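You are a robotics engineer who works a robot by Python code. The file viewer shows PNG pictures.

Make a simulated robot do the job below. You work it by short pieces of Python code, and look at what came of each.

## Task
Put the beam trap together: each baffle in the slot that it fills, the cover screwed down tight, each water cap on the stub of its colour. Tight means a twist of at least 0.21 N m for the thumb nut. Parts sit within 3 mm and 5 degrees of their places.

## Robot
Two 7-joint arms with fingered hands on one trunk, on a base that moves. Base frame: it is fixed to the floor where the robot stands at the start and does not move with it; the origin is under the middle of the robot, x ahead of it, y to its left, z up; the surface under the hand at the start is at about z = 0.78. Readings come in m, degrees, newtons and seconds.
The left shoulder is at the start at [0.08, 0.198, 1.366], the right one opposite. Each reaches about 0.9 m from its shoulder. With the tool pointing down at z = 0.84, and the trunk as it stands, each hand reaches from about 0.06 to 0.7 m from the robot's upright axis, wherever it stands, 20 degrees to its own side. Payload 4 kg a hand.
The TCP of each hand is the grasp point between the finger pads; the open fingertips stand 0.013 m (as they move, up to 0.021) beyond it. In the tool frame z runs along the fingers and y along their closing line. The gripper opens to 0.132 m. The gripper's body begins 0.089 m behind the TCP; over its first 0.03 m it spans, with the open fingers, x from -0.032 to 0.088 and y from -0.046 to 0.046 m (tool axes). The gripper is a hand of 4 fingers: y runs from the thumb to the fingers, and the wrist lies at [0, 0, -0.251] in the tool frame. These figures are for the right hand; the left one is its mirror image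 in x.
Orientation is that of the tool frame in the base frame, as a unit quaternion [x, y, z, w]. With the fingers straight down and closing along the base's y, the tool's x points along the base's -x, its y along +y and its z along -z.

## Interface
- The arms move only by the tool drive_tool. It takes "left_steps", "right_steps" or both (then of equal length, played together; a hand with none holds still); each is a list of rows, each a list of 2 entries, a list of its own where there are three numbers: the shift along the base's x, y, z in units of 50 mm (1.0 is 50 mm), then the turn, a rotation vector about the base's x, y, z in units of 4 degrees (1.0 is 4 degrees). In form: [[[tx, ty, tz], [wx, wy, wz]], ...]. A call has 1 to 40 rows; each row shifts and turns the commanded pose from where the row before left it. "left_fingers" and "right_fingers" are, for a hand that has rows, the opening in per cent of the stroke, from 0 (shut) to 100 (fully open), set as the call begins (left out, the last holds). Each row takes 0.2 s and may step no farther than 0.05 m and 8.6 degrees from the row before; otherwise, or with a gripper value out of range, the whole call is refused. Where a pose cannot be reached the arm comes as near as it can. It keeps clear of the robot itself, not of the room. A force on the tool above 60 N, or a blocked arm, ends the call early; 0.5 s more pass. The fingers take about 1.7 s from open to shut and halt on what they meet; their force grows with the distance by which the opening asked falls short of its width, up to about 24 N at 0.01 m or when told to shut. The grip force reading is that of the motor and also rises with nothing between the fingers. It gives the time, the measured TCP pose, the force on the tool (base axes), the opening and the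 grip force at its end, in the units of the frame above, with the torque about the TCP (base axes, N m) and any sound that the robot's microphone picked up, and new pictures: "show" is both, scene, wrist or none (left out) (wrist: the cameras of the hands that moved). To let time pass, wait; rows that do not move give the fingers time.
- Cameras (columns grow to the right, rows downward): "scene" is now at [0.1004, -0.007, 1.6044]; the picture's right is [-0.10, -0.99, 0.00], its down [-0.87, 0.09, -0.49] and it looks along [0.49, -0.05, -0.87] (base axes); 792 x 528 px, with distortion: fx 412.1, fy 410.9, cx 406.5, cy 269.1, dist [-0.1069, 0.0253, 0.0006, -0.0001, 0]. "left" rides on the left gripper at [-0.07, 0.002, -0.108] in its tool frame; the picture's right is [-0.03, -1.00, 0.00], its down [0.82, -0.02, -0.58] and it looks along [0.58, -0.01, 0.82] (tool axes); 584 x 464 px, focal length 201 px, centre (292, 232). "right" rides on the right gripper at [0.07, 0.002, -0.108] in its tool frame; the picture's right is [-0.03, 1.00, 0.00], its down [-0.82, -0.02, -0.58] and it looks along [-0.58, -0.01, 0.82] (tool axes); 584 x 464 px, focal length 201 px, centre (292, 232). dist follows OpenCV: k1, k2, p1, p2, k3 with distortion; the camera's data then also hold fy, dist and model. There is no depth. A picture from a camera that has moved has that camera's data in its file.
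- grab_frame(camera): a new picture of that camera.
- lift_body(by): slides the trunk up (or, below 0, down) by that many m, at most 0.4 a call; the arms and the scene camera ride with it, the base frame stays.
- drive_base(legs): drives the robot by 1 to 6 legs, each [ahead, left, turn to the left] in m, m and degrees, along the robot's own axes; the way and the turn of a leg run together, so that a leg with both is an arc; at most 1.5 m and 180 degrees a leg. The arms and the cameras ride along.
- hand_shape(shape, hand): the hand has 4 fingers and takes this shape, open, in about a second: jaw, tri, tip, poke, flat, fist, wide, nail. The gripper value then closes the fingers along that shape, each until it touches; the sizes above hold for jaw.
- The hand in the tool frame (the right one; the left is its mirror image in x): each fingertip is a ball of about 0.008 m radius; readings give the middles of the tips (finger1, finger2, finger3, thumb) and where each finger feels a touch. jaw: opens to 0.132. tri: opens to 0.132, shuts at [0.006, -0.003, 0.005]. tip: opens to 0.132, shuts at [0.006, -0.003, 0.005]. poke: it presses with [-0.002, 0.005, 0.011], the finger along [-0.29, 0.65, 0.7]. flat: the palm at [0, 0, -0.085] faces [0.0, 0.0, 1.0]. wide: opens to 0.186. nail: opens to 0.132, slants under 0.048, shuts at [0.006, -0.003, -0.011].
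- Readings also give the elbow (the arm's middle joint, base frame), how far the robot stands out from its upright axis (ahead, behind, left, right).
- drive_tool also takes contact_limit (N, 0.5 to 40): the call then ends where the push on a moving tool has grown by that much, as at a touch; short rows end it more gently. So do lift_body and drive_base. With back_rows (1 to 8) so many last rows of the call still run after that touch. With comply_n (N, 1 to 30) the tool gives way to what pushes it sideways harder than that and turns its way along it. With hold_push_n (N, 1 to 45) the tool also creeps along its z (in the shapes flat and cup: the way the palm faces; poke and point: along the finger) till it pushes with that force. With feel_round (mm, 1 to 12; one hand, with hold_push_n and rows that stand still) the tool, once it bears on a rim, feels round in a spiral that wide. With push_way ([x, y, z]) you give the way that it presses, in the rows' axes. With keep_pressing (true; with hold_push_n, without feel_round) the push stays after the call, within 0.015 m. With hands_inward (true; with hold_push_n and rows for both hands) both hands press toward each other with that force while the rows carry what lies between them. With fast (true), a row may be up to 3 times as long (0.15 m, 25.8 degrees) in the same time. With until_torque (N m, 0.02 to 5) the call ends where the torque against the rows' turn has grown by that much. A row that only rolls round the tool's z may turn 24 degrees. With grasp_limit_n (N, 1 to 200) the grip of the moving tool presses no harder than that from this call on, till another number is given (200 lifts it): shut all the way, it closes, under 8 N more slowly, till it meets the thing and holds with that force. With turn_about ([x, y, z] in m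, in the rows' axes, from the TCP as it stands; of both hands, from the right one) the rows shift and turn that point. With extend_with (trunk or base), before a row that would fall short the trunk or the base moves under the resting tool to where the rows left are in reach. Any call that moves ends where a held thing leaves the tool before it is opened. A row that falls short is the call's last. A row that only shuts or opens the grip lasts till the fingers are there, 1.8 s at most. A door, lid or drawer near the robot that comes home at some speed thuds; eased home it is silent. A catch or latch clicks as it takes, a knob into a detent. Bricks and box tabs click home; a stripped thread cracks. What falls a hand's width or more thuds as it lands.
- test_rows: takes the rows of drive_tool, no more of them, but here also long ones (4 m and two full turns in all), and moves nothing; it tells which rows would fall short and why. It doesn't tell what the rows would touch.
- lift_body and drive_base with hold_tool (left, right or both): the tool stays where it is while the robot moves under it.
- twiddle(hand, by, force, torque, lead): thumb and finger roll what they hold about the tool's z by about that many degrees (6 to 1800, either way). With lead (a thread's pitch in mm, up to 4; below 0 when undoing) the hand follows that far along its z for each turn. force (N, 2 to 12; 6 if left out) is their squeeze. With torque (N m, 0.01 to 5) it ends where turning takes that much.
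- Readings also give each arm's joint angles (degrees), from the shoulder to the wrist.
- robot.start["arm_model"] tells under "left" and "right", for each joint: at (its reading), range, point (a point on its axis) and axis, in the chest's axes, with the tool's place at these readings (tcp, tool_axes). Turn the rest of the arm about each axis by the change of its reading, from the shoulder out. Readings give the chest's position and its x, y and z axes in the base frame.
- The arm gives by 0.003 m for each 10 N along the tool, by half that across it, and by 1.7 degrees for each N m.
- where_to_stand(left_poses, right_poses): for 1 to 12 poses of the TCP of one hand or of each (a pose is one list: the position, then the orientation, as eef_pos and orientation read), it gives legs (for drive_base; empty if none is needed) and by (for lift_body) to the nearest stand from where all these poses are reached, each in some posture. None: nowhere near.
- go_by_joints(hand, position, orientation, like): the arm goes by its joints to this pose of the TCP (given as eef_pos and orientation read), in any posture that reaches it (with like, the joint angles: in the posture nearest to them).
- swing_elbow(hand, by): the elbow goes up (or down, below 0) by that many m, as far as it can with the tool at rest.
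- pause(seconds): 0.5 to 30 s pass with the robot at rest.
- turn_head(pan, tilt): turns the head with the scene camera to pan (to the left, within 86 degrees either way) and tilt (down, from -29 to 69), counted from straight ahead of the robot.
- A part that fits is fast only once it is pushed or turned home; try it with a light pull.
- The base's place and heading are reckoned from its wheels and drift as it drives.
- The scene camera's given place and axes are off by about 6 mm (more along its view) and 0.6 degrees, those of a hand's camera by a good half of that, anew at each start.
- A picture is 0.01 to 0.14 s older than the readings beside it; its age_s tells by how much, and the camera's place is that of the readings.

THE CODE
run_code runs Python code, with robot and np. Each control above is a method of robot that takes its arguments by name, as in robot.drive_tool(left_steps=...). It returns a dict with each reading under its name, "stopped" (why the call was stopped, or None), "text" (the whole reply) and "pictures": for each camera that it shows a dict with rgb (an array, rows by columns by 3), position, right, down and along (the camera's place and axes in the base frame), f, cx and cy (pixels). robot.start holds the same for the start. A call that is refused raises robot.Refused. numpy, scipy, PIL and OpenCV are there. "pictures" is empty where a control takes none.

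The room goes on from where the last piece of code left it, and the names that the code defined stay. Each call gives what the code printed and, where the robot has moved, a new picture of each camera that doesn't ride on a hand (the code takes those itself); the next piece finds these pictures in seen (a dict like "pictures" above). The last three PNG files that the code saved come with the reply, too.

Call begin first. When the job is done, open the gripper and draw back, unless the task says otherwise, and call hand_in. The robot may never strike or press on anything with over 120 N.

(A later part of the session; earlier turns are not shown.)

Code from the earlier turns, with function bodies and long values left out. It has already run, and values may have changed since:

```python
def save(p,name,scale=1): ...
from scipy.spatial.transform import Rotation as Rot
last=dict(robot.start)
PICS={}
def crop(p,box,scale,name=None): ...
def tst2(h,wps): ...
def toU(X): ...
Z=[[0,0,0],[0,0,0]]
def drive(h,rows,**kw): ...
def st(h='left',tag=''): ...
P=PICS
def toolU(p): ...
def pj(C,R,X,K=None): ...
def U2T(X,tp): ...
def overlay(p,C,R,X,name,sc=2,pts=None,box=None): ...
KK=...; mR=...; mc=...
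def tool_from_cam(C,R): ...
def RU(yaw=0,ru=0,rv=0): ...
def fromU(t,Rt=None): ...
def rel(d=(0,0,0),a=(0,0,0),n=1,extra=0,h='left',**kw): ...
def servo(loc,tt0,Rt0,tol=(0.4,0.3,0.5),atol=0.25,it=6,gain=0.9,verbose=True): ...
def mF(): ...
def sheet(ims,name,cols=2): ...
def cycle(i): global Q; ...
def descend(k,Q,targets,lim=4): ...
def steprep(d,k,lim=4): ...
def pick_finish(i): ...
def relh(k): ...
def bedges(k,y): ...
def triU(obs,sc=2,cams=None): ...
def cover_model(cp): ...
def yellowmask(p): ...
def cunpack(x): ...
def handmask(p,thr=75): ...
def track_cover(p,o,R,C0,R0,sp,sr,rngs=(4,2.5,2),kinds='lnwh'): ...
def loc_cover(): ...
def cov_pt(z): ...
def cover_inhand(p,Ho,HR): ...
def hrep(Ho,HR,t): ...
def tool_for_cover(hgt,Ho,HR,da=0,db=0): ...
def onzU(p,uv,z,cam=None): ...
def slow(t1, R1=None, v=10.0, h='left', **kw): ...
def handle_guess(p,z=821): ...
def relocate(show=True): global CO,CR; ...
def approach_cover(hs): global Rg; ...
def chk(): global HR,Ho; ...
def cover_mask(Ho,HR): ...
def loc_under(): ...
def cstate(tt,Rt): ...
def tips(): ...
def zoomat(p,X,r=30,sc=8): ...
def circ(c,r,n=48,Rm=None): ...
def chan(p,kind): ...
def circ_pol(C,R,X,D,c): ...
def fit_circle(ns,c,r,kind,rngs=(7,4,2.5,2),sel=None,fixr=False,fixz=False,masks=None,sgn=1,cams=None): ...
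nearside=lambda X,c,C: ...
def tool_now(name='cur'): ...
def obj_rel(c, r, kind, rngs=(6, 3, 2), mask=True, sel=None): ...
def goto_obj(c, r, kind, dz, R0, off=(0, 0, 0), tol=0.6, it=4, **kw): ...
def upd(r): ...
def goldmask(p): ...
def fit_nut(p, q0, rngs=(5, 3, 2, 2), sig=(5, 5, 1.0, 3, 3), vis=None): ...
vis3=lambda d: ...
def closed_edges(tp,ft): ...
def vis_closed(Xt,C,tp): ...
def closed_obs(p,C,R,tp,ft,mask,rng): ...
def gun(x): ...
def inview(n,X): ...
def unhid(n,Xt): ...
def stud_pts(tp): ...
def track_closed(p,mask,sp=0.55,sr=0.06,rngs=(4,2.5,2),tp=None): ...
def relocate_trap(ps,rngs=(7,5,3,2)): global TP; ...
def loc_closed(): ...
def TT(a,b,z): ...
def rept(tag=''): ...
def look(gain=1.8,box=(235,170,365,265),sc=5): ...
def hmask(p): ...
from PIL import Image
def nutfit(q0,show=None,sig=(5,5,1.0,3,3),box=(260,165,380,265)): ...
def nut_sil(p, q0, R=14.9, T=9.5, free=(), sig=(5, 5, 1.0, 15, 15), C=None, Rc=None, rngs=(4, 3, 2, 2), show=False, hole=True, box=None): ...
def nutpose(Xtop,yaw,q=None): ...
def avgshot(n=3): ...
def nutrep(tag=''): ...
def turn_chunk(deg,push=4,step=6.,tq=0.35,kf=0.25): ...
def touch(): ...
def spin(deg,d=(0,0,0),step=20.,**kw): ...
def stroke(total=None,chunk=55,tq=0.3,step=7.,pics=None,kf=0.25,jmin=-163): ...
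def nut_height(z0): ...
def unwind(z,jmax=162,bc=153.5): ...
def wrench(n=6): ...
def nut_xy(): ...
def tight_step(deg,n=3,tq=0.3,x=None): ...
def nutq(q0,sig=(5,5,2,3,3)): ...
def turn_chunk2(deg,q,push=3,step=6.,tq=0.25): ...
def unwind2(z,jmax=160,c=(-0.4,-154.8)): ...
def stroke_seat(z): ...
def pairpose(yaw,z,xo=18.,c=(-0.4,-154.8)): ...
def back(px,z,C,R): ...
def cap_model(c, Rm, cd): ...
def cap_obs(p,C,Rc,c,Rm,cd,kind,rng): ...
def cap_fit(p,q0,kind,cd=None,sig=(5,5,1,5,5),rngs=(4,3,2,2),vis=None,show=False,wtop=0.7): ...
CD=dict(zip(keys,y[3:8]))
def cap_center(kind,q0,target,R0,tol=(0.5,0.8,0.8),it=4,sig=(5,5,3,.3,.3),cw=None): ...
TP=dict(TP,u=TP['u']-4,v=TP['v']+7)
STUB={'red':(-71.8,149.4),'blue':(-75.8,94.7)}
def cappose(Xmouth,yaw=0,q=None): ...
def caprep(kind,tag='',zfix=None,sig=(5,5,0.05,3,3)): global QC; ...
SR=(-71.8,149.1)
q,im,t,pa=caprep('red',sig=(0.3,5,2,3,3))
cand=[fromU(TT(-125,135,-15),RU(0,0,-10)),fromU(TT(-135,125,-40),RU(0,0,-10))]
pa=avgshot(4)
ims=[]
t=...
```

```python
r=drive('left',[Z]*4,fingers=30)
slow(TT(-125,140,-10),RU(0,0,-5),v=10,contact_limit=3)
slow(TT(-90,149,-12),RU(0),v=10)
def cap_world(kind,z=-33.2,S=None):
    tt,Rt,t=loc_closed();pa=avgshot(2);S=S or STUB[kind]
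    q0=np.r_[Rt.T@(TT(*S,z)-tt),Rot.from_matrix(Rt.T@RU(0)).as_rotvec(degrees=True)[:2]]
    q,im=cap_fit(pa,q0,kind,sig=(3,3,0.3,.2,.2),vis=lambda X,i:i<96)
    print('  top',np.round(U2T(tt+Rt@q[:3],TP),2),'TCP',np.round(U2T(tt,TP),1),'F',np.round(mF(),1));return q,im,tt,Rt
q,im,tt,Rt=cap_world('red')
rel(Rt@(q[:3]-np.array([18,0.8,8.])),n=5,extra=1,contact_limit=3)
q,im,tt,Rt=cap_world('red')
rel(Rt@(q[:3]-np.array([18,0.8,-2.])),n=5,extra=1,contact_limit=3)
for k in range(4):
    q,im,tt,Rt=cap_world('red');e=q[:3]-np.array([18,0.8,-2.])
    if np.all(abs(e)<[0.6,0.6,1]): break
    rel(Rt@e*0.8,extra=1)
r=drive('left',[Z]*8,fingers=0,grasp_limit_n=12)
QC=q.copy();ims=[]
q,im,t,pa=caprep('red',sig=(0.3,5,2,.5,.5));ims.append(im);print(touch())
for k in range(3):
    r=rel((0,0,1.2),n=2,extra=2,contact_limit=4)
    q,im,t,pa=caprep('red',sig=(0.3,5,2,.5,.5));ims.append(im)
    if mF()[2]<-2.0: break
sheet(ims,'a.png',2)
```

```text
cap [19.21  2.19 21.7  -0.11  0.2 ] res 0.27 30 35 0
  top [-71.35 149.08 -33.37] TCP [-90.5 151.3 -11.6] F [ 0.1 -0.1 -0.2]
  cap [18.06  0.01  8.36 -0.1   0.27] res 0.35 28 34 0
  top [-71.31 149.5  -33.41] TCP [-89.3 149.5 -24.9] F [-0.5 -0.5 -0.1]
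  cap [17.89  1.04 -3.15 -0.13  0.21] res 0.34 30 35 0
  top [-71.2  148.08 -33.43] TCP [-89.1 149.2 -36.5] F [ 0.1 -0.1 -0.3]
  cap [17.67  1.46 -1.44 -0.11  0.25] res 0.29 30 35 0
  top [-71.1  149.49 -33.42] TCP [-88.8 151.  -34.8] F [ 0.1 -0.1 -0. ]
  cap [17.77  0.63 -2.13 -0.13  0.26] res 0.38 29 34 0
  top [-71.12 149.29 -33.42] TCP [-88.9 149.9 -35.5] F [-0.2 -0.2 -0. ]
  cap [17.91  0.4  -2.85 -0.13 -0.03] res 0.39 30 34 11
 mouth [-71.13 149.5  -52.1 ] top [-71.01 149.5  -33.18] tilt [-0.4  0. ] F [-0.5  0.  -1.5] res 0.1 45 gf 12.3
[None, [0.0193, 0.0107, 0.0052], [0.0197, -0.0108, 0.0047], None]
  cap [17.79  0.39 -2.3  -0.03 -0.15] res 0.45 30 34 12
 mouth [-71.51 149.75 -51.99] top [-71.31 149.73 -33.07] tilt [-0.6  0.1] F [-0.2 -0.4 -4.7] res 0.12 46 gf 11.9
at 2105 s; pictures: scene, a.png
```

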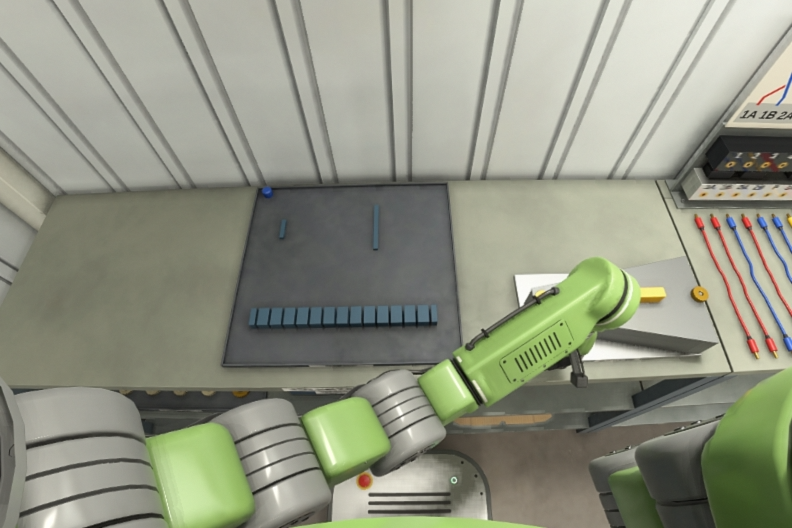

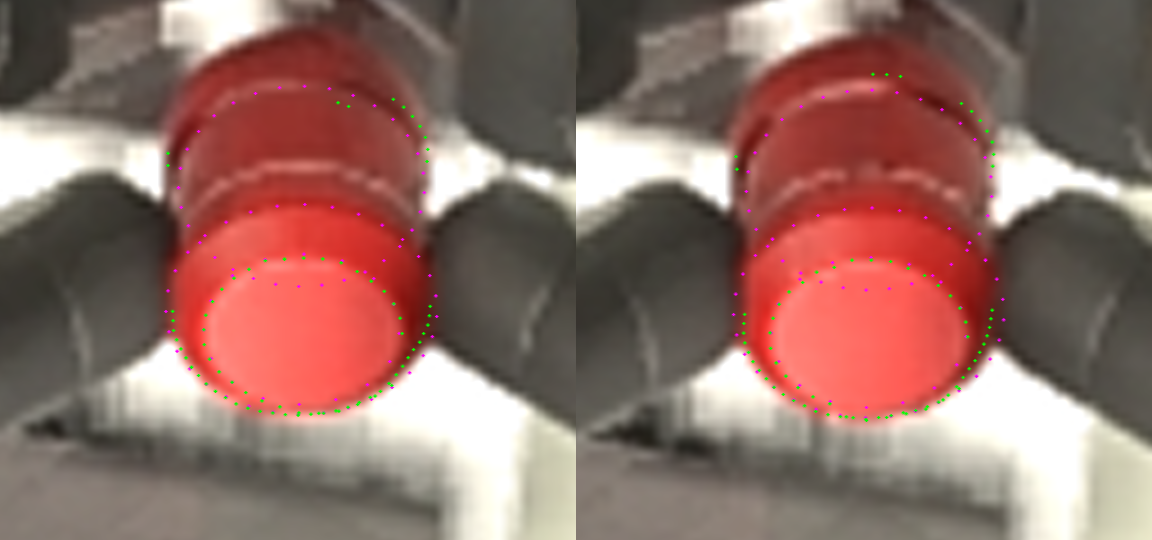

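```python
r=rel((0,0,-3),n=3,extra=2,contact_limit=10);rept()
r=drive('left',[Z]*7,fingers=28)
rept();print(touch())
r=rel((0,0,50),n=8,contact_limit=3)
slow([430,-150,900],RU(0),v=25)
slow([620,150,920],RU(0),v=30)
st();print(last['left_joint angles'],toU(last['chest position']),toU(last['right_eef_pos']))
for tl in (-5,-7,-9,-11):
    print(tl,tst2('left',[fromU([760,297,870],RU(0,0,tl)),fromU([800,297,830],RU(0,0,tl)),fromU([800,297,802],RU(0,0,tl))]))
```

```text
abz [-89.2  149.83 -35.65] ang [ 0.09  0.28 -0.05] F [ 0.  -0.  -1.2] M [-0.    0.04  0.06] gf 11.8 res 0.13 45
 abz [-89.53 148.96 -36.31] ang [ 0.11  0.22 -0.08] F [0.1 0.1 0.3] M [-0.    0.03  0.03] gf 0.0 res 0.11 42
[None, None, None, None]
 left t 2119.7 uvz [620.9 146.  921.3] rot [0.01 0.11 0.25] F [-0.2  0.6 -0.2] M [0. 0. 0.] gap 0.0356 gf 0.0 stop None
[-2.5, 3.1, 55.4, 57.2, 113.4, 155.7, 26.7] [ 0.0795 -0.0257  1.2981] [ 0.2566 -0.6831  0.9161]
4 -5 left hand would fall short: row 3, 4 (row 3: the arm is stretched; short by 0.023 m and 0.0 degrees; the last pose is in reach with the trunk moved by -0.1 m; with extend_with the robot looks for a place from which the rows are in reach)
4 -7 left hand would fall short: row 3, 4 (row 3: the arm is stretched; short by 0.015 m and 0.0 degrees; the last pose is in reach with the trunk moved by -0.1 m; with extend_with the robot looks for a place from which the rows are in reach)
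4 -9 left hand would fall short: row 3, 4 (row 3: the arm is stretched; short by 0.006 m and 0.0 degrees; the last pose is in reach with the trunk moved by -0.05 m; with extend_with the robot looks for a place from which the rows are in reach)
4 -11 left hand would fall short: row 4 (row 4: the arm is stretched; short by 0.02 m and 0.0 degrees; the last pose is in reach with the trunk moved by -0.05 m; with extend_with the robot looks for a place from which the rows are in reach)
at 2120 s; pictures: scene
```

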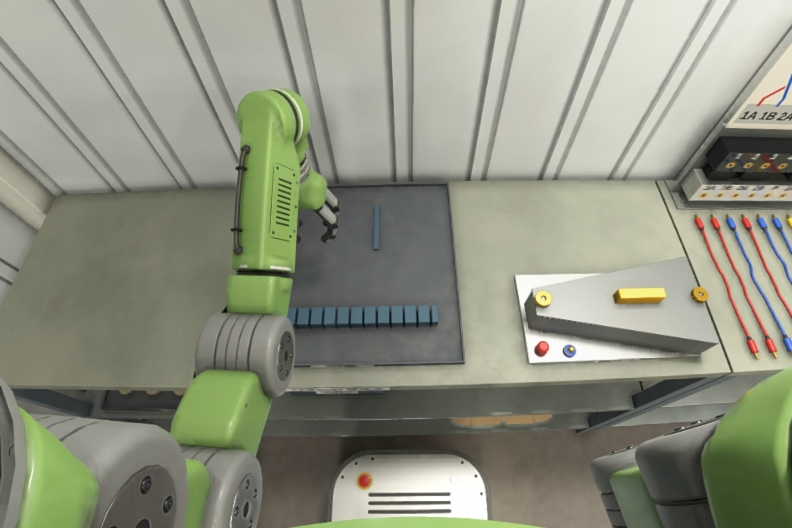

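```python
slow([740,280,880],RU(0,0,-6),v=25)
r=upd(robot.lift_body(by=-0.125,hold_tool='left'));print(r['stopped'])
st();print(last['left_joint angles'],toU(last['chest position']),toU(last['right_eef_pos']),toU(last['left_elbow']))
for tl in (-3,-4,-5,-6):
    print(tl,tst2('left',[fromU([780,297,850],RU(0,0,tl)),fromU([801,297,830],RU(0,0,tl)),fromU([801,297,801],RU(0,0,tl))]))
slow([765,297,835],RU(0,0,-5),v=12,contact_limit=4)
pa=avgshot(3);PICS['B0']=pa;save(pa,'a.png',2);st()
tt,Rt=toolU(pa);CB=np.array([818,297,805.1])
q,im=cap_fit(pa,np.r_[Rt.T@(CB-tt),0,-5],'blue',sig=(8,8,0.7,.3,.3),rngs=(8,5,3,2));CB=tt+Rt@q[:3];print(CB)
Image.fromarray(im).save('b.png')
```

```text
None
 left t 2125.2 uvz [741.4 282.6 880.7] rot [-0.03 -5.88  0.04] F [-0.1  0.3  0.4] M [ 0.02 -0.    0.01] gap 0.0356 gf 0.2 stop None
[11.9, 38.4, 31.7, 45.9, 125.8, 142.1, 23.7] [ 0.0797 -0.0242  1.1854] [ 0.2563 -0.6838  0.7916] [0.4281 0.2289 1.0273]
3 -3 left hand would fall short: row 3 (row 3: the arm is stretched; short by 0.02 m and 0.0 degrees; the last pose is in reach with the trunk moved by -0.05 m; with extend_with the robot looks for a place from which the rows are in reach)
3 -4 every row is in reach
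3 -5 every row is in reach
3 -6 every row is in reach
 left t 2128.5 uvz [765.9 296.2 833.4] rot [ 0.15 -5.2  -0.2 ] F [-1.2 -0.3 -1.2] M [ 0.03 -0.01 -0.03] gap 0.0356 gf 0.0 stop None
  cap [54.28 -0.41 33.39  0.05 -4.99] res 0.18 29 33 29
[823.1864 297.0499 804.9037]
at 2128 s; pictures: scene, a.png, b.png
```

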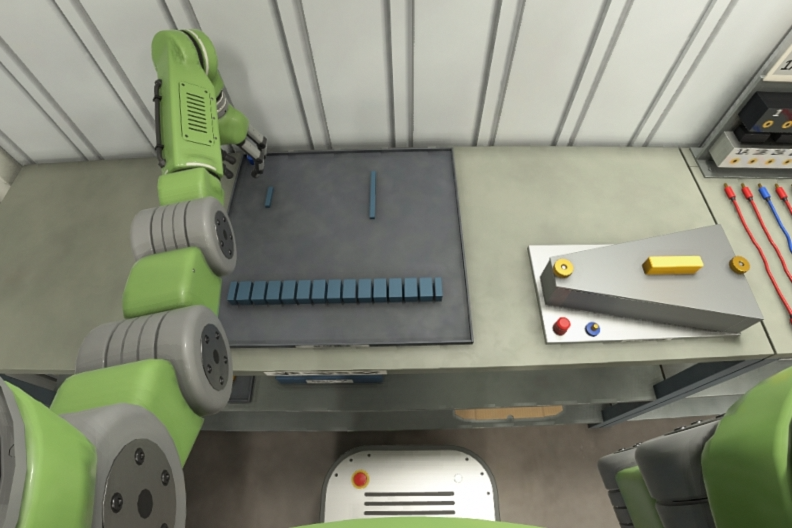

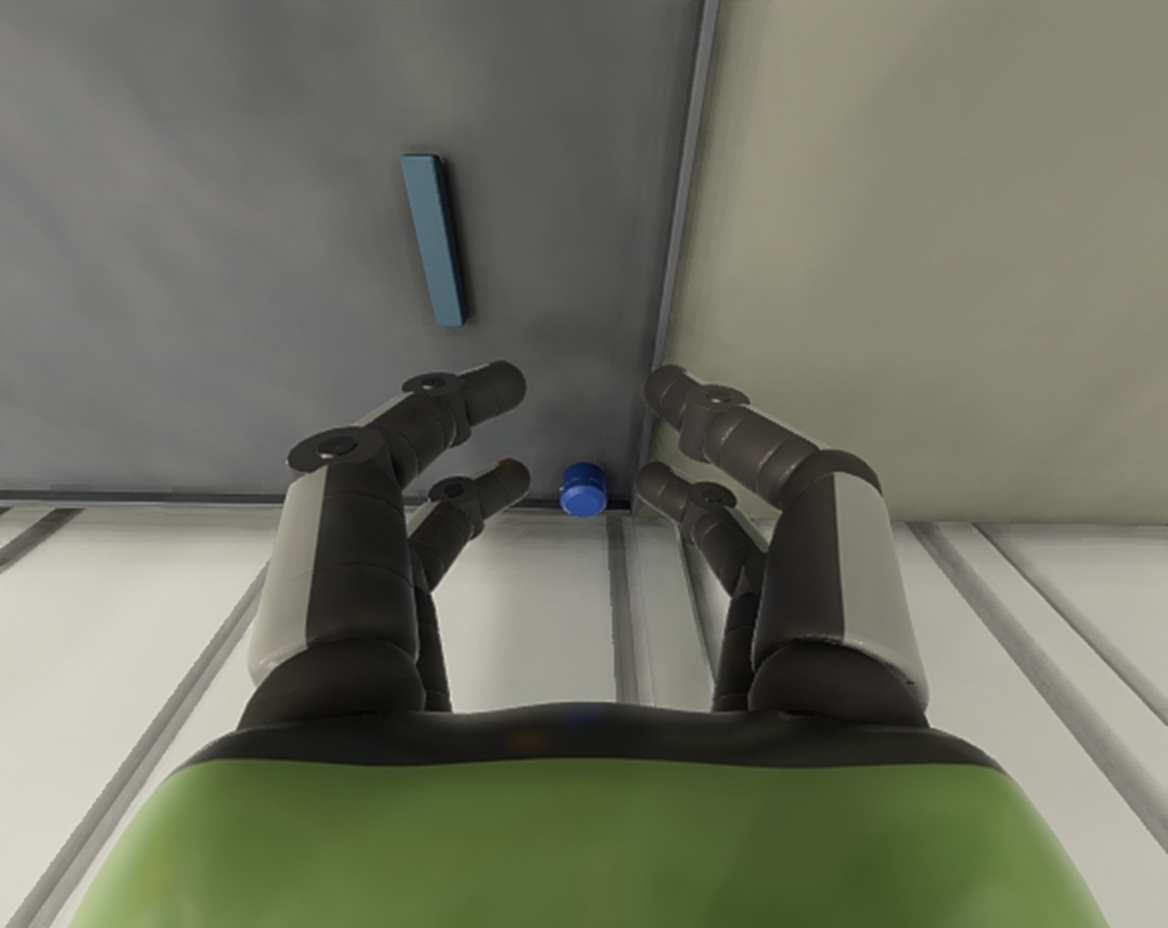

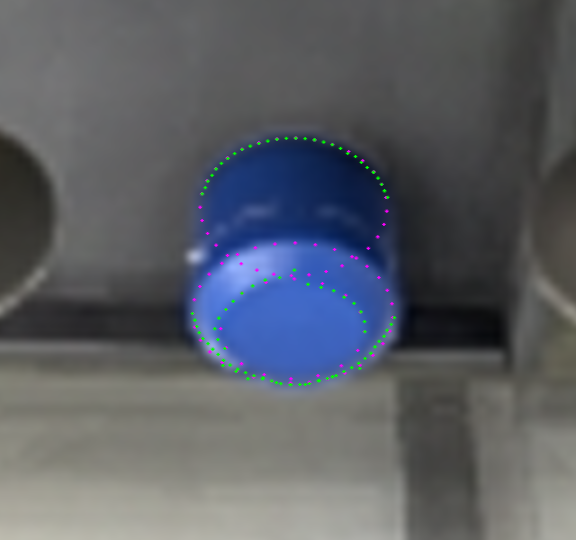

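```python
p=P['B0'];p2=dict(p);p2['rgb']=np.clip(p['rgb']*1.4,0,255)
crop(p2,(230,215,400,290),9,'a.png')
for nm,px,z in [('rim far top inner',(270,252.8),792),('rim far top outer',(270,254.3),792),('rim left top inner',(324,200),792),('rim left top outer',(329,200),792),('junction L',(250,256),781),('junction R',(380,260),781),('junction R2',(480,261),781),('junction post',(325,258),781)]:
    print(nm,np.round(onzU(p,px,z),1))
def onx(px,x):
    v=mR@np.array([(px[0]-KK[1])/KK[0],(px[1]-KK[2])/KK[0],1]);return mc+v*(x-mc[0])/v[0]
print('knuckle',onx((167.5,223.5),-29),onx((144,229),-29),onx((124,330),-22))
print('distal',onx((216.5,191.5),-28),onx((201,193),-28))
r=robot.grab_frame(camera='scene');crop(r['pictures']['scene'],(120,10,340,210),5,'b.png')
```

```text
rim far top inner [838.3 275.3 792. ]
rim far top outer [840.6 275.2 792. ]
rim left top inner [772.8 323.6 792. ]
rim left top outer [772.7 327.8 792. ]
junction L [855.8 250.7 781. ]
junction R [859.3 401.5 781. ]
junction R2 [858.3 519.1 781. ]
junction post [857.3 337.  781. ]
knuckle [-29.      49.2941 -45.9492] [-29.      55.9597 -49.932 ] [-22.      43.4752 -84.2488]
distal [-28.      40.3547 -13.6045] [-28.      47.5793 -15.846 ]
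at 2128 s; pictures: a.png, b.png
```

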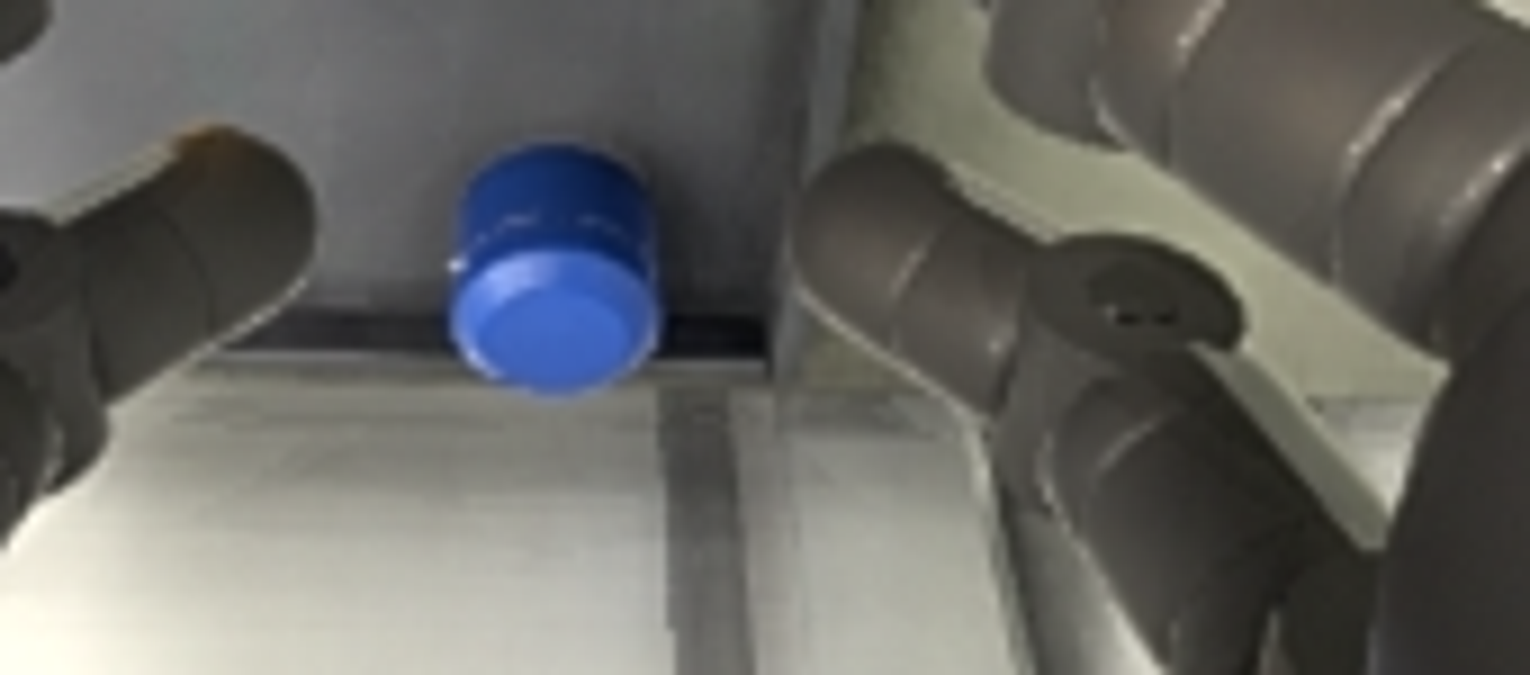

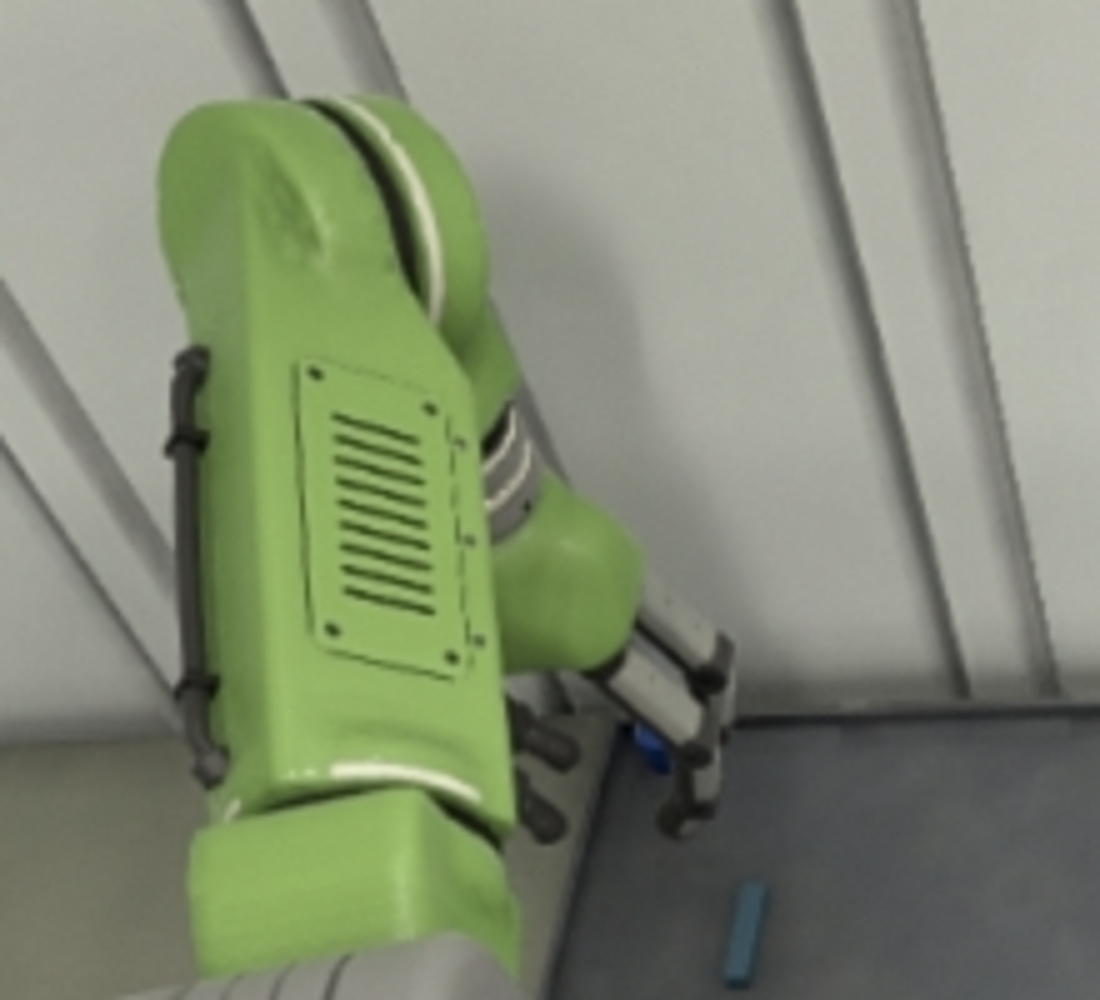

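```python
RB=Rot.from_rotvec([0,-5,0],degrees=True).as_matrix()@RU(14)
tB=lambda dz:CB+[0,0,dz]-RB@np.array([18,0.6,-1.8])
print(tB(0),tst2('left',[fromU(tB(25),RB),fromU(tB(0),RB),fromU(tB(-3)+[3,0,0],RB)]))
r=drive('left',[Z]*2,fingers=20)
slow(tB(24),RB,v=6,contact_limit=3)
st();print(last['left_joint angles'])
tg=lambda dz:np.array([18,0.6,-1.8])+RB.T@np.array([0,0,-dz])
q,i0=cap_center('blue',[18,0,17,0,0],tg(19),14,cw=CB,sig=(5,5,0.7,.3,.3),it=3,tol=(0.6,0.6,1.2))
tt,Rt=toolU(P['cur']);CB[:2]=(tt+Rt@q[:3])[:2]
r=rel((0,0,-9),n=5,contact_limit=2,extra=1)
q,i1=cap_center('blue',[18,0,8,0,0],tg(10),14,cw=CB,sig=(5,5,0.7,.3,.3),it=3,tol=(0.6,0.6,1.5))
st();print(touch(),last['left_joint angles'])
sheet([i0,i1],'a.png');save(P['cur'],'b.png',1.5)
```

```text
3 [805.7998 293.2775 801.5757] left hand would fall short: row 3 (row 3: the arm is stretched; short by 0.005 m and 0.0 degrees; the last pose is in reach with the trunk moved by -0.05 m; with extend_with the robot looks for a place from which the rows are in reach)
 left t 2133.0 uvz [806.4 293.7 826.8] rot [-0.95 -4.75 13.98] F [0.  0.2 0.8] M [ 0.01 -0.   -0.02] gap 0.0252 gf 0.1 stop None
[11.8, 70.6, -3.2, 25.4, 147.4, 106.7, 58.9]
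  cap [15.87  0.85 23.17  1.6  -4.59] res 0.12 30 34 28
   e [-0.53  0.65  6.04] world [823.3 296.5 804.7]
  cap [17.48  0.24 18.07  1.63 -4.57] res 0.21 26 34 28
   e [1.08 0.05 0.94] world [822.5 297.  804.2]
  cap [16.19  0.53 16.98  1.59 -4.64] res 0.21 23 34 28
   e [-0.2   0.33 -0.14] world [823.6 296.5 804.5]
  cap [16.45  0.57  7.93  1.55 -4.6 ] res 0.22 26 34 28
   e [-0.7   0.19 -0.23] world [823.1 297.1 804.2]
  cap [17.46  0.36  8.28  1.46 -4.63] res 0.22 29 34 28
   e [ 0.31 -0.03  0.12] world [822.  297.8 804.5]
 left t 2139.4 uvz [804.4 294.6 811.4] rot [-0.85 -4.88 13.87] F [0.  0.  0.9] M [ 0.01 -0.01  0.03] gap 0.0252 gf 0.1 stop None
[None, None, None, None] [11.7, 72.7, -6.4, 23.3, 149.5, 102.3, 61.0]
at 2139 s; pictures: scene, a.png, b.png
```

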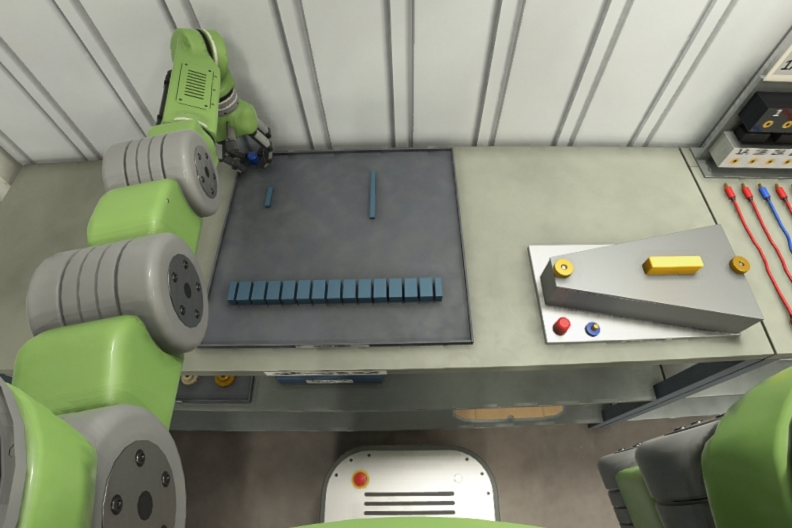

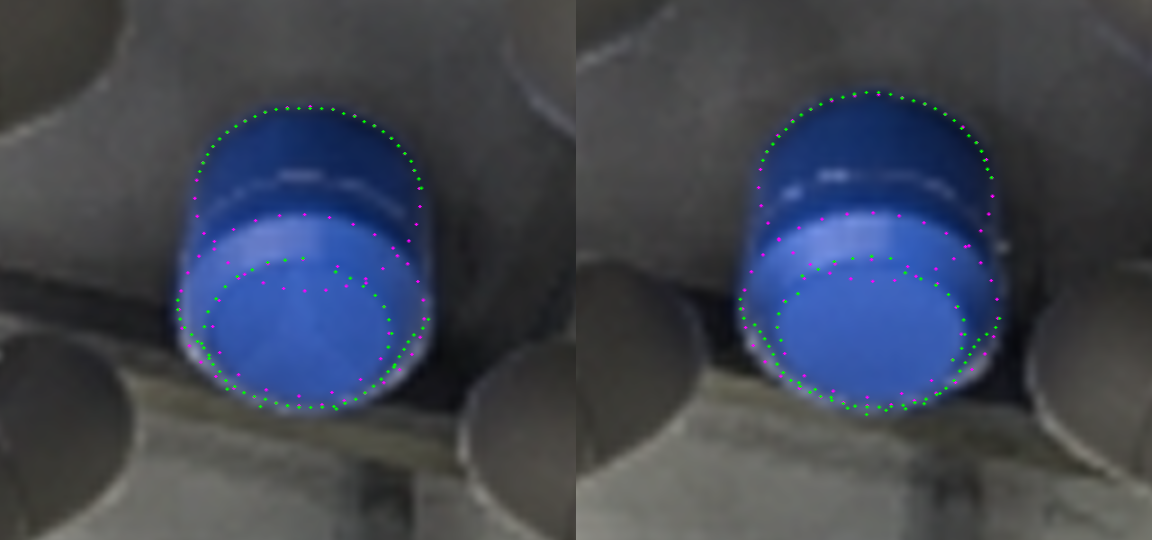

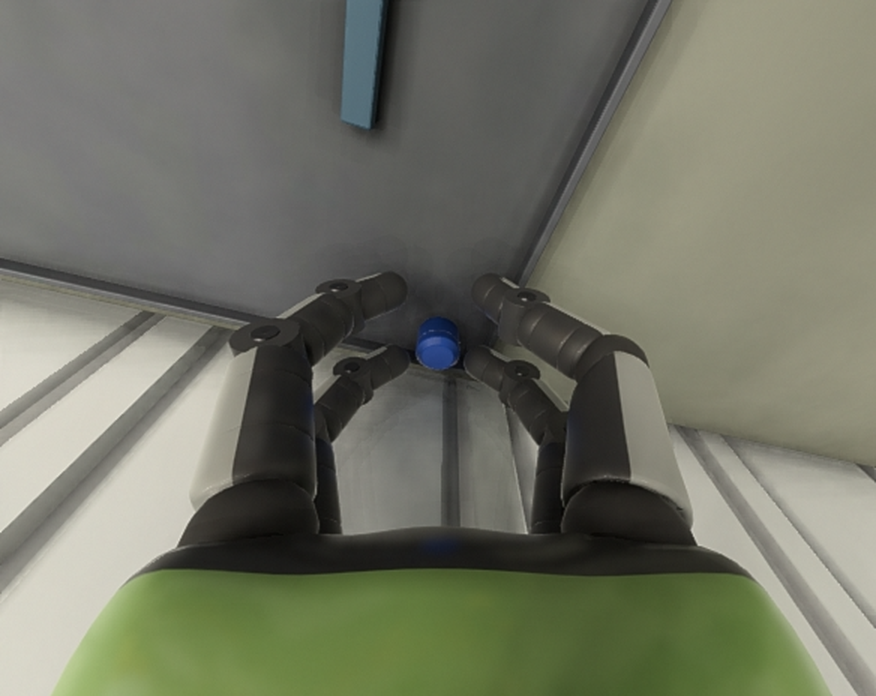

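```python
r=rel((0,0,-9),n=6,contact_limit=2,extra=1)
CB[2]=804.8
q,i0=cap_center('blue',[18,0,-1,0,0],np.array([18.3,0.6,-1.6]),14,cw=CB,sig=(5,5,0.7,.3,.3),it=3,tol=(0.6,0.8,1.0))
print(touch());st()
r=drive('left',[Z]*8,fingers=0,grasp_limit_n=12)
pa=avgshot(2);st();print(touch(),tips())
q,i1=cap_fit(pa,q,'blue',sig=(5,5,0.3,3,3))
r=rel((-1,0,12),n=4,extra=1)
pa=avgshot(2);st();print(touch(),tips())
q,i2=cap_fit(pa,q,'blue',sig=(5,5,0.3,3,3))
sheet([i0,i1,i2],'a.png',3)
```

```text
cap [17.68  0.79  0.38  1.49 -4.75] res 0.22 27 34 28
   e [-0.62  0.19  1.98] world [823.5 296.7 805.3]
   >> stopped in row 2 (left hand): the force on the tool changed by as much as was asked; the commanded pose now lies on the row's line, as far along as the tool got
  cap [17.75  0.31  0.28  1.28 -4.83] res 0.24 30 35 29
   e [-0.55 -0.29  1.88] world [823.6 296.8 805.2]
  cap [17.74 -0.38 -0.68  1.06 -4.81] res 0.24 26 35 29
   e [-0.56 -0.98  0.92] world [822.9 296.9 804.4]
  cap [17.81 -0.31 -0.79  1.09 -4.82] res 0.23 25 35 29
   e [-0.49 -0.91  0.81] world [823.  296.9 804.3]
[None, None, [0.0216, -0.0267, 0.0108], None]
 left t 2145.9 uvz [806.3 292.7 801.6] rot [-0.52 -5.03 13.87] F [ 0.1 -1.6  2.7] M [ 0.07 -0.05 -0.07] gap 0.0259 gf 0.2 stop None
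   >> stopped in row 7 (left hand): the held thing left the tool; the commanded pose is now the measured one
 left t 2148.5 uvz [804.8 293.3 801.4] rot [-0.74 -4.89 13.98] F [-0.3 -0.3  0.6] M [0.04 0.   0.02] gap 0.0042 gf 12.3 stop None
[None, [0.0191, 0.0111, 0.0039], [0.018, -0.0111, 0.0055], None] [[-19.0, 7.3, 5.7], [18.2, 15.9, 4.2], [18.0, -16.2, 4.7], [-18.5, -3.3, 4.1]]
  cap [19.08  0.7  -1.07 -0.07 -5.23] res 0.3 28 34 28
 left t 2150.8 uvz [804.3 293.2 811.8] rot [-0.74 -4.89 13.98] F [0.1 0.5 0.3] M [-0.01 -0.02  0.  ] gap 0.0037 gf 11.9 stop None
[None, [0.0187, 0.0115, 0.0038], [0.0178, -0.0106, 0.0048], None] [[-19.0, 7.3, 5.7], [17.5, 14.4, 4.4], [17.4, -15.2, 4.3], [-18.5, -3.3, 4.1]]
  cap [18.64  1.13 -1.24 -1.16 -5.23] res 0.35 29 34 28
at 2151 s; pictures: scene, a.png
```

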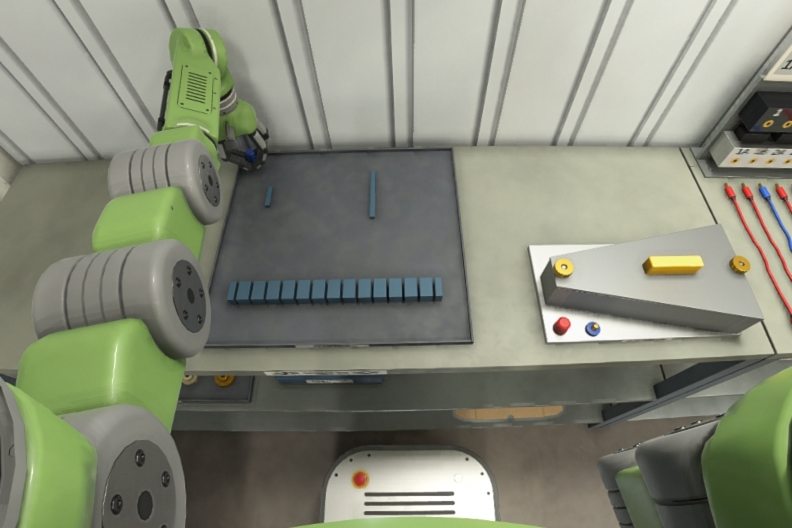

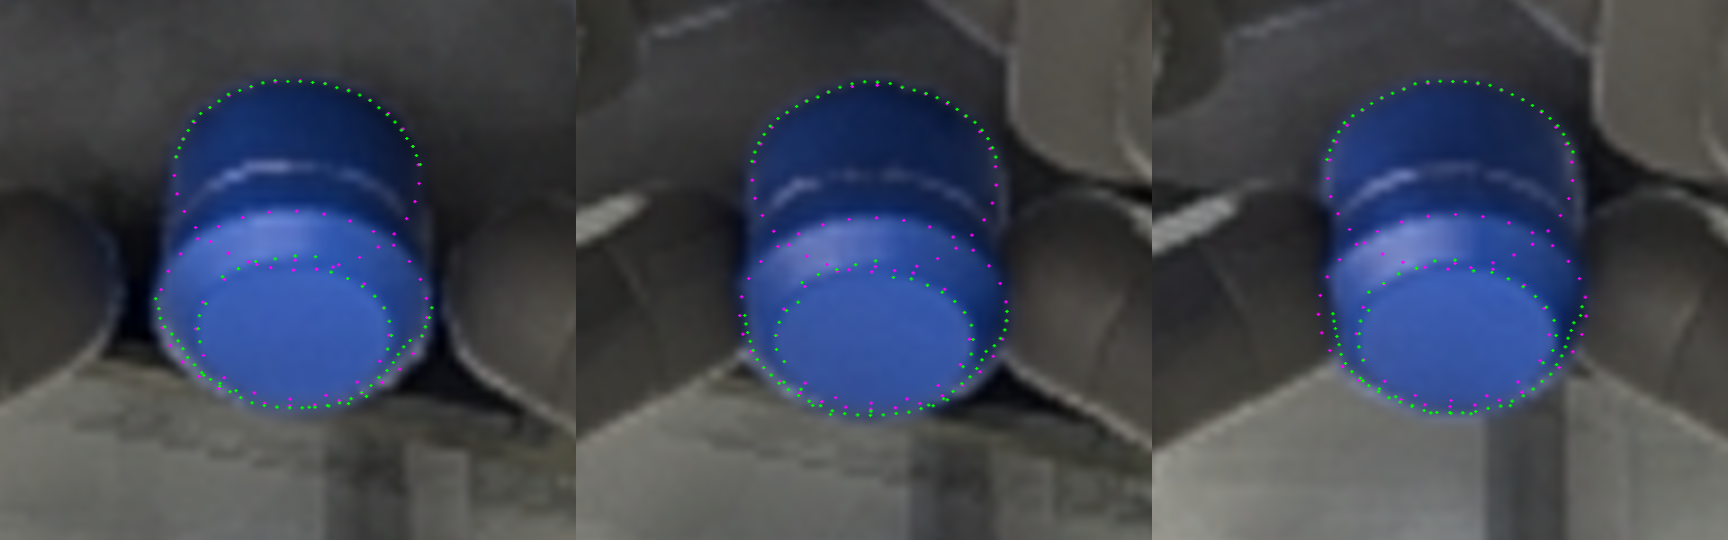

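```python
QC=np.array([18.6,1.1,-1.2,-0.8,-5.0])
slow([790,288,832],RB,v=8)
slow([720,240,845],RU(0,0,-5),v=16)
pa=avgshot(2);q,i1=cap_fit(pa,QC,'blue',sig=(5,5,0.3,3,3))
r=upd(robot.lift_body(by=0.10));print(r['stopped']);st()
slow([600,80,880],RU(0,0,-5),v=25)
slow([470,-130,880],RU(0,0,-5),v=28)
SBL=(-75.8,94.4)
print(tst2('left',[fromU([410,-210,885],RU(0,0,-5)),fromU(*cappose(TT(*SBL,5))),fromU(*cappose(TT(*SBL,-56)))]))
slow([410,-210,885],RU(0,0,-5),v=20)
slow(*cappose(TT(*SBL,5)),v=16)
slow(*cappose(TT(*SBL,-20)),v=8,contact_limit=3)
servo(loc_closed,*cappose(TT(*SBL,-22)),tol=(0.6,0.6,1),atol=0.4,it=3)
q,im,t,pa=caprep('blue');print(last['left_joint angles'])
X=np.vstack([circ(TT(*S,z),r,16)[0] for S in (SR,SBL) for z,r in ((-42.6,5),(-53.2,11.6))])
p2=dict(pa);p2['rgb']=np.clip(pa['rgb']*1.3,0,255)
overlay(p2,t['C'],t['R'],X,'a.png',9,box=(245,175,385,275));sheet([i1,im],'b.png')
```

```text
cap [18.94  1.11 -1.29 -3.46 -5.34] res 0.25 32 31 28
None
 left t 2158.3 uvz [720.2 240.2 944.4] rot [ 0.1  -4.62  0.03] F [-0.1  0.1 -0.1] M [ 0.03 -0.03  0.01] gap 0.0038 gf 12.0 stop None
4 every row is in reach
  servo 0 e [-1.67 -1.16 -1.15] ea [-0.12  0.    0.02] x [-0.3  0.3 -0.4] res 0.18 92
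  servo 1 e [-0.39 -1.33 -1.38] ea [-0.1  -0.02  0.01] x [ 0.2  0.3 -0.4] res 0.17 95
  servo 2 e [ 0.36 -0.09  0.25] ea [-0.07 -0.05 -0.02] x [-0.6  0.2  0.5] res 0.24 96
  cap [18.86  1.53 -1.2  -2.05 -3.27] res 0.2 32 30 28
 mouth [-75.25  93.7  -22.31] top [-75.8   94.09  -3.4 ] tilt [ 1.7 -1.2] F [0.3 0.1 0. ] res 0.19 92 gf 11.7
[-66.4, 35.7, 10.5, 56.4, 130.3, 126.4, 111.3]
at 2174 s; pictures: scene, a.png, b.png
```

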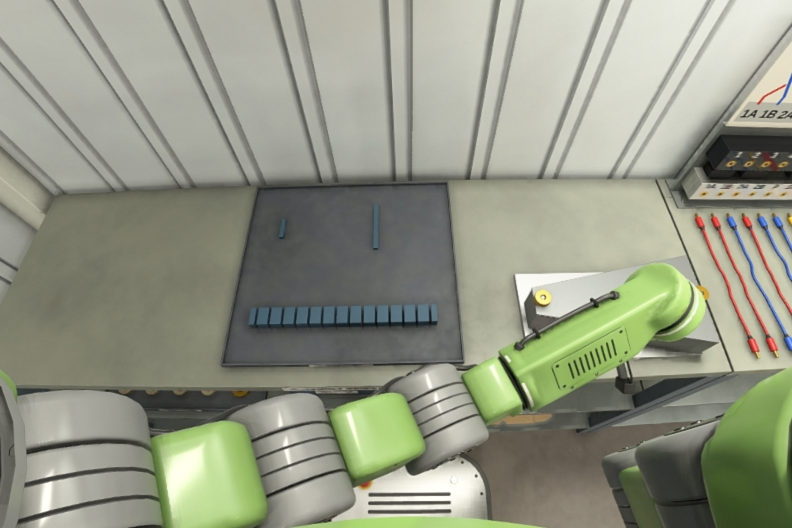

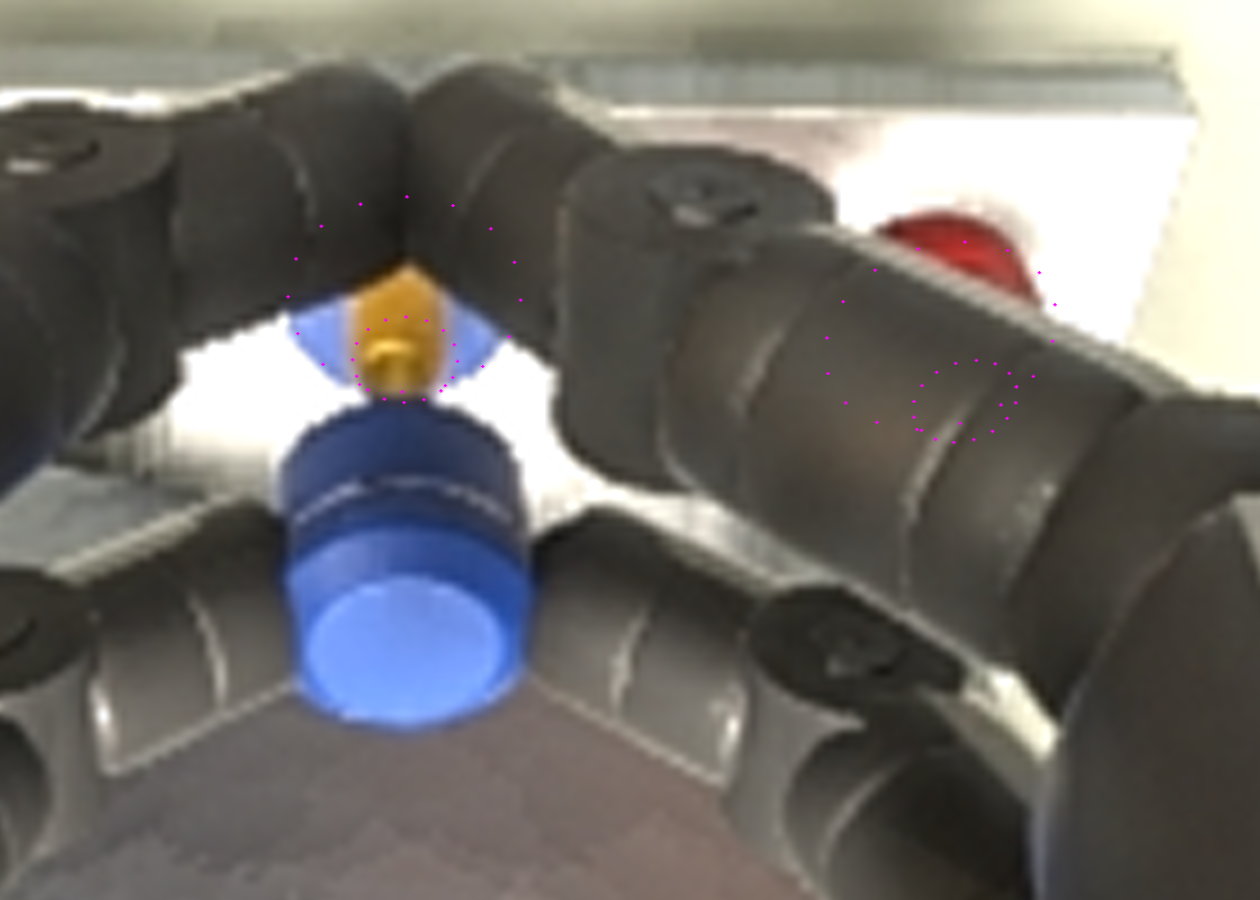

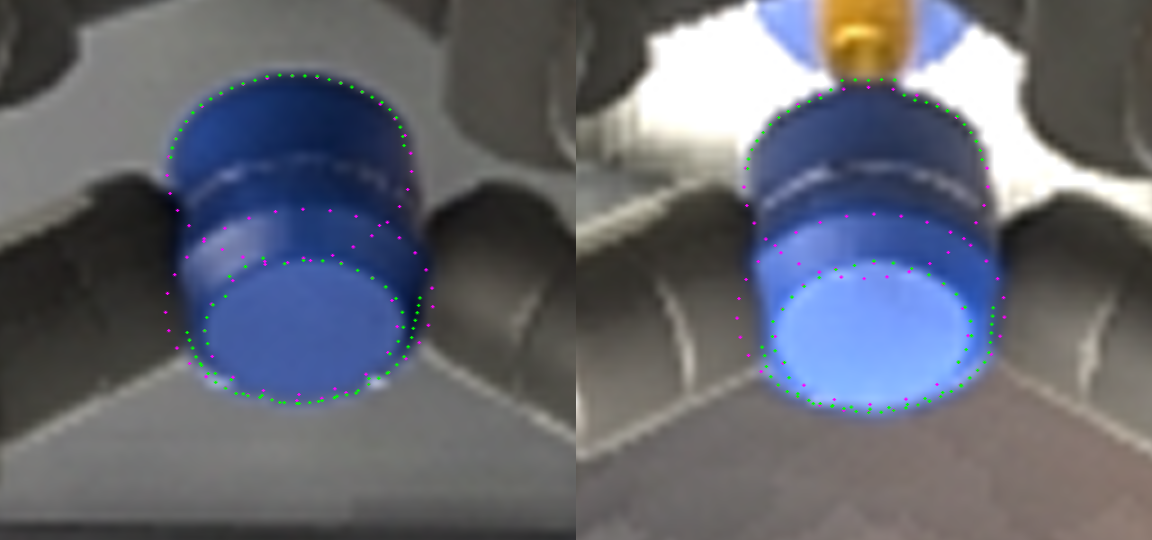

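```python
print(touch(),tips())
vis=lambda X,i:(i<32)|((i<96)&(abs(X[:,1])<5))|((i>=96)&(abs(X[:,1])>3))
q,i0=cap_fit(pa,QC,'blue',sig=(5,5,3,3,3),vis=vis,wtop=1)
QC=q.copy();QC[2]=np.clip(q[2],-1.2,1.0)
QC,i0=cap_fit(pa,QC,'blue',sig=(5,5,0.02,3,3),vis=vis,wtop=1)
SBL=(-75.8,94.0)
tt,Rt=tool_from_cam(t['C'],t['R']);t1,R1=cappose(TT(*SBL,-38))
rel(t1-tt,Rot.from_matrix(R1@Rt.T).as_rotvec(degrees=True),n=6,extra=1,contact_limit=2)
servo(loc_closed,*cappose(TT(*SBL,-39)),tol=(0.6,0.6,1.2),atol=0.5,it=3)
q,i1,t,pa=caprep('blue')
r=rel((0,0,-15),n=15,contact_limit=2.5,extra=2)
q,i2,t,pa=caprep('blue');print(touch())
sheet([i0,i1,i2],'a.png',3)
```

```text
[None, [0.0184, 0.0121, 0.0059], [0.0184, -0.0106, 0.0048], None] [[-19.0, 7.3, 5.7], [18.5, 13.4, 3.7], [17.4, -15.2, 4.3], [-18.5, -3.3, 4.1]]
  cap [18.6   1.46 -1.65 -2.39 -2.94] res 0.2 32 10 22
  cap [18.92  1.44 -1.2  -2.49 -2.95] res 0.18 32 10 22
  servo 0 e [ 0.29  0.49 -0.69] ea [0.28 0.19 0.09] x [-0.8  0.2 -0.6] res 0.13 55
  cap [18.81  1.47 -1.2  -2.36 -4.09] res 0.2 32 30 14
 mouth [-76.56  93.41 -38.2 ] top [-76.25  93.45 -19.28] tilt [-0.9 -0.1] F [0.  0.1 0. ] res 0.15 54 gf 12.2
   >> stopped in row 8 (left hand): the force on the tool changed by as much as was asked; the commanded pose now lies on the row's line, as far along as the tool got
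  cap [18.61  1.51 -1.2  -1.9  -1.91] res 0.19 32 30 8
 mouth [-76.13  93.68 -42.71] top [-76.58  93.58 -23.79] tilt [1.4 0.3] F [ 0.4 -0.1 -0.2] res 0.15 48 gf 12.1
[None, [0.0181, 0.0121, 0.0055], [0.0188, -0.01, 0.0051], None]
at 2180 s; pictures: scene, a.png
```

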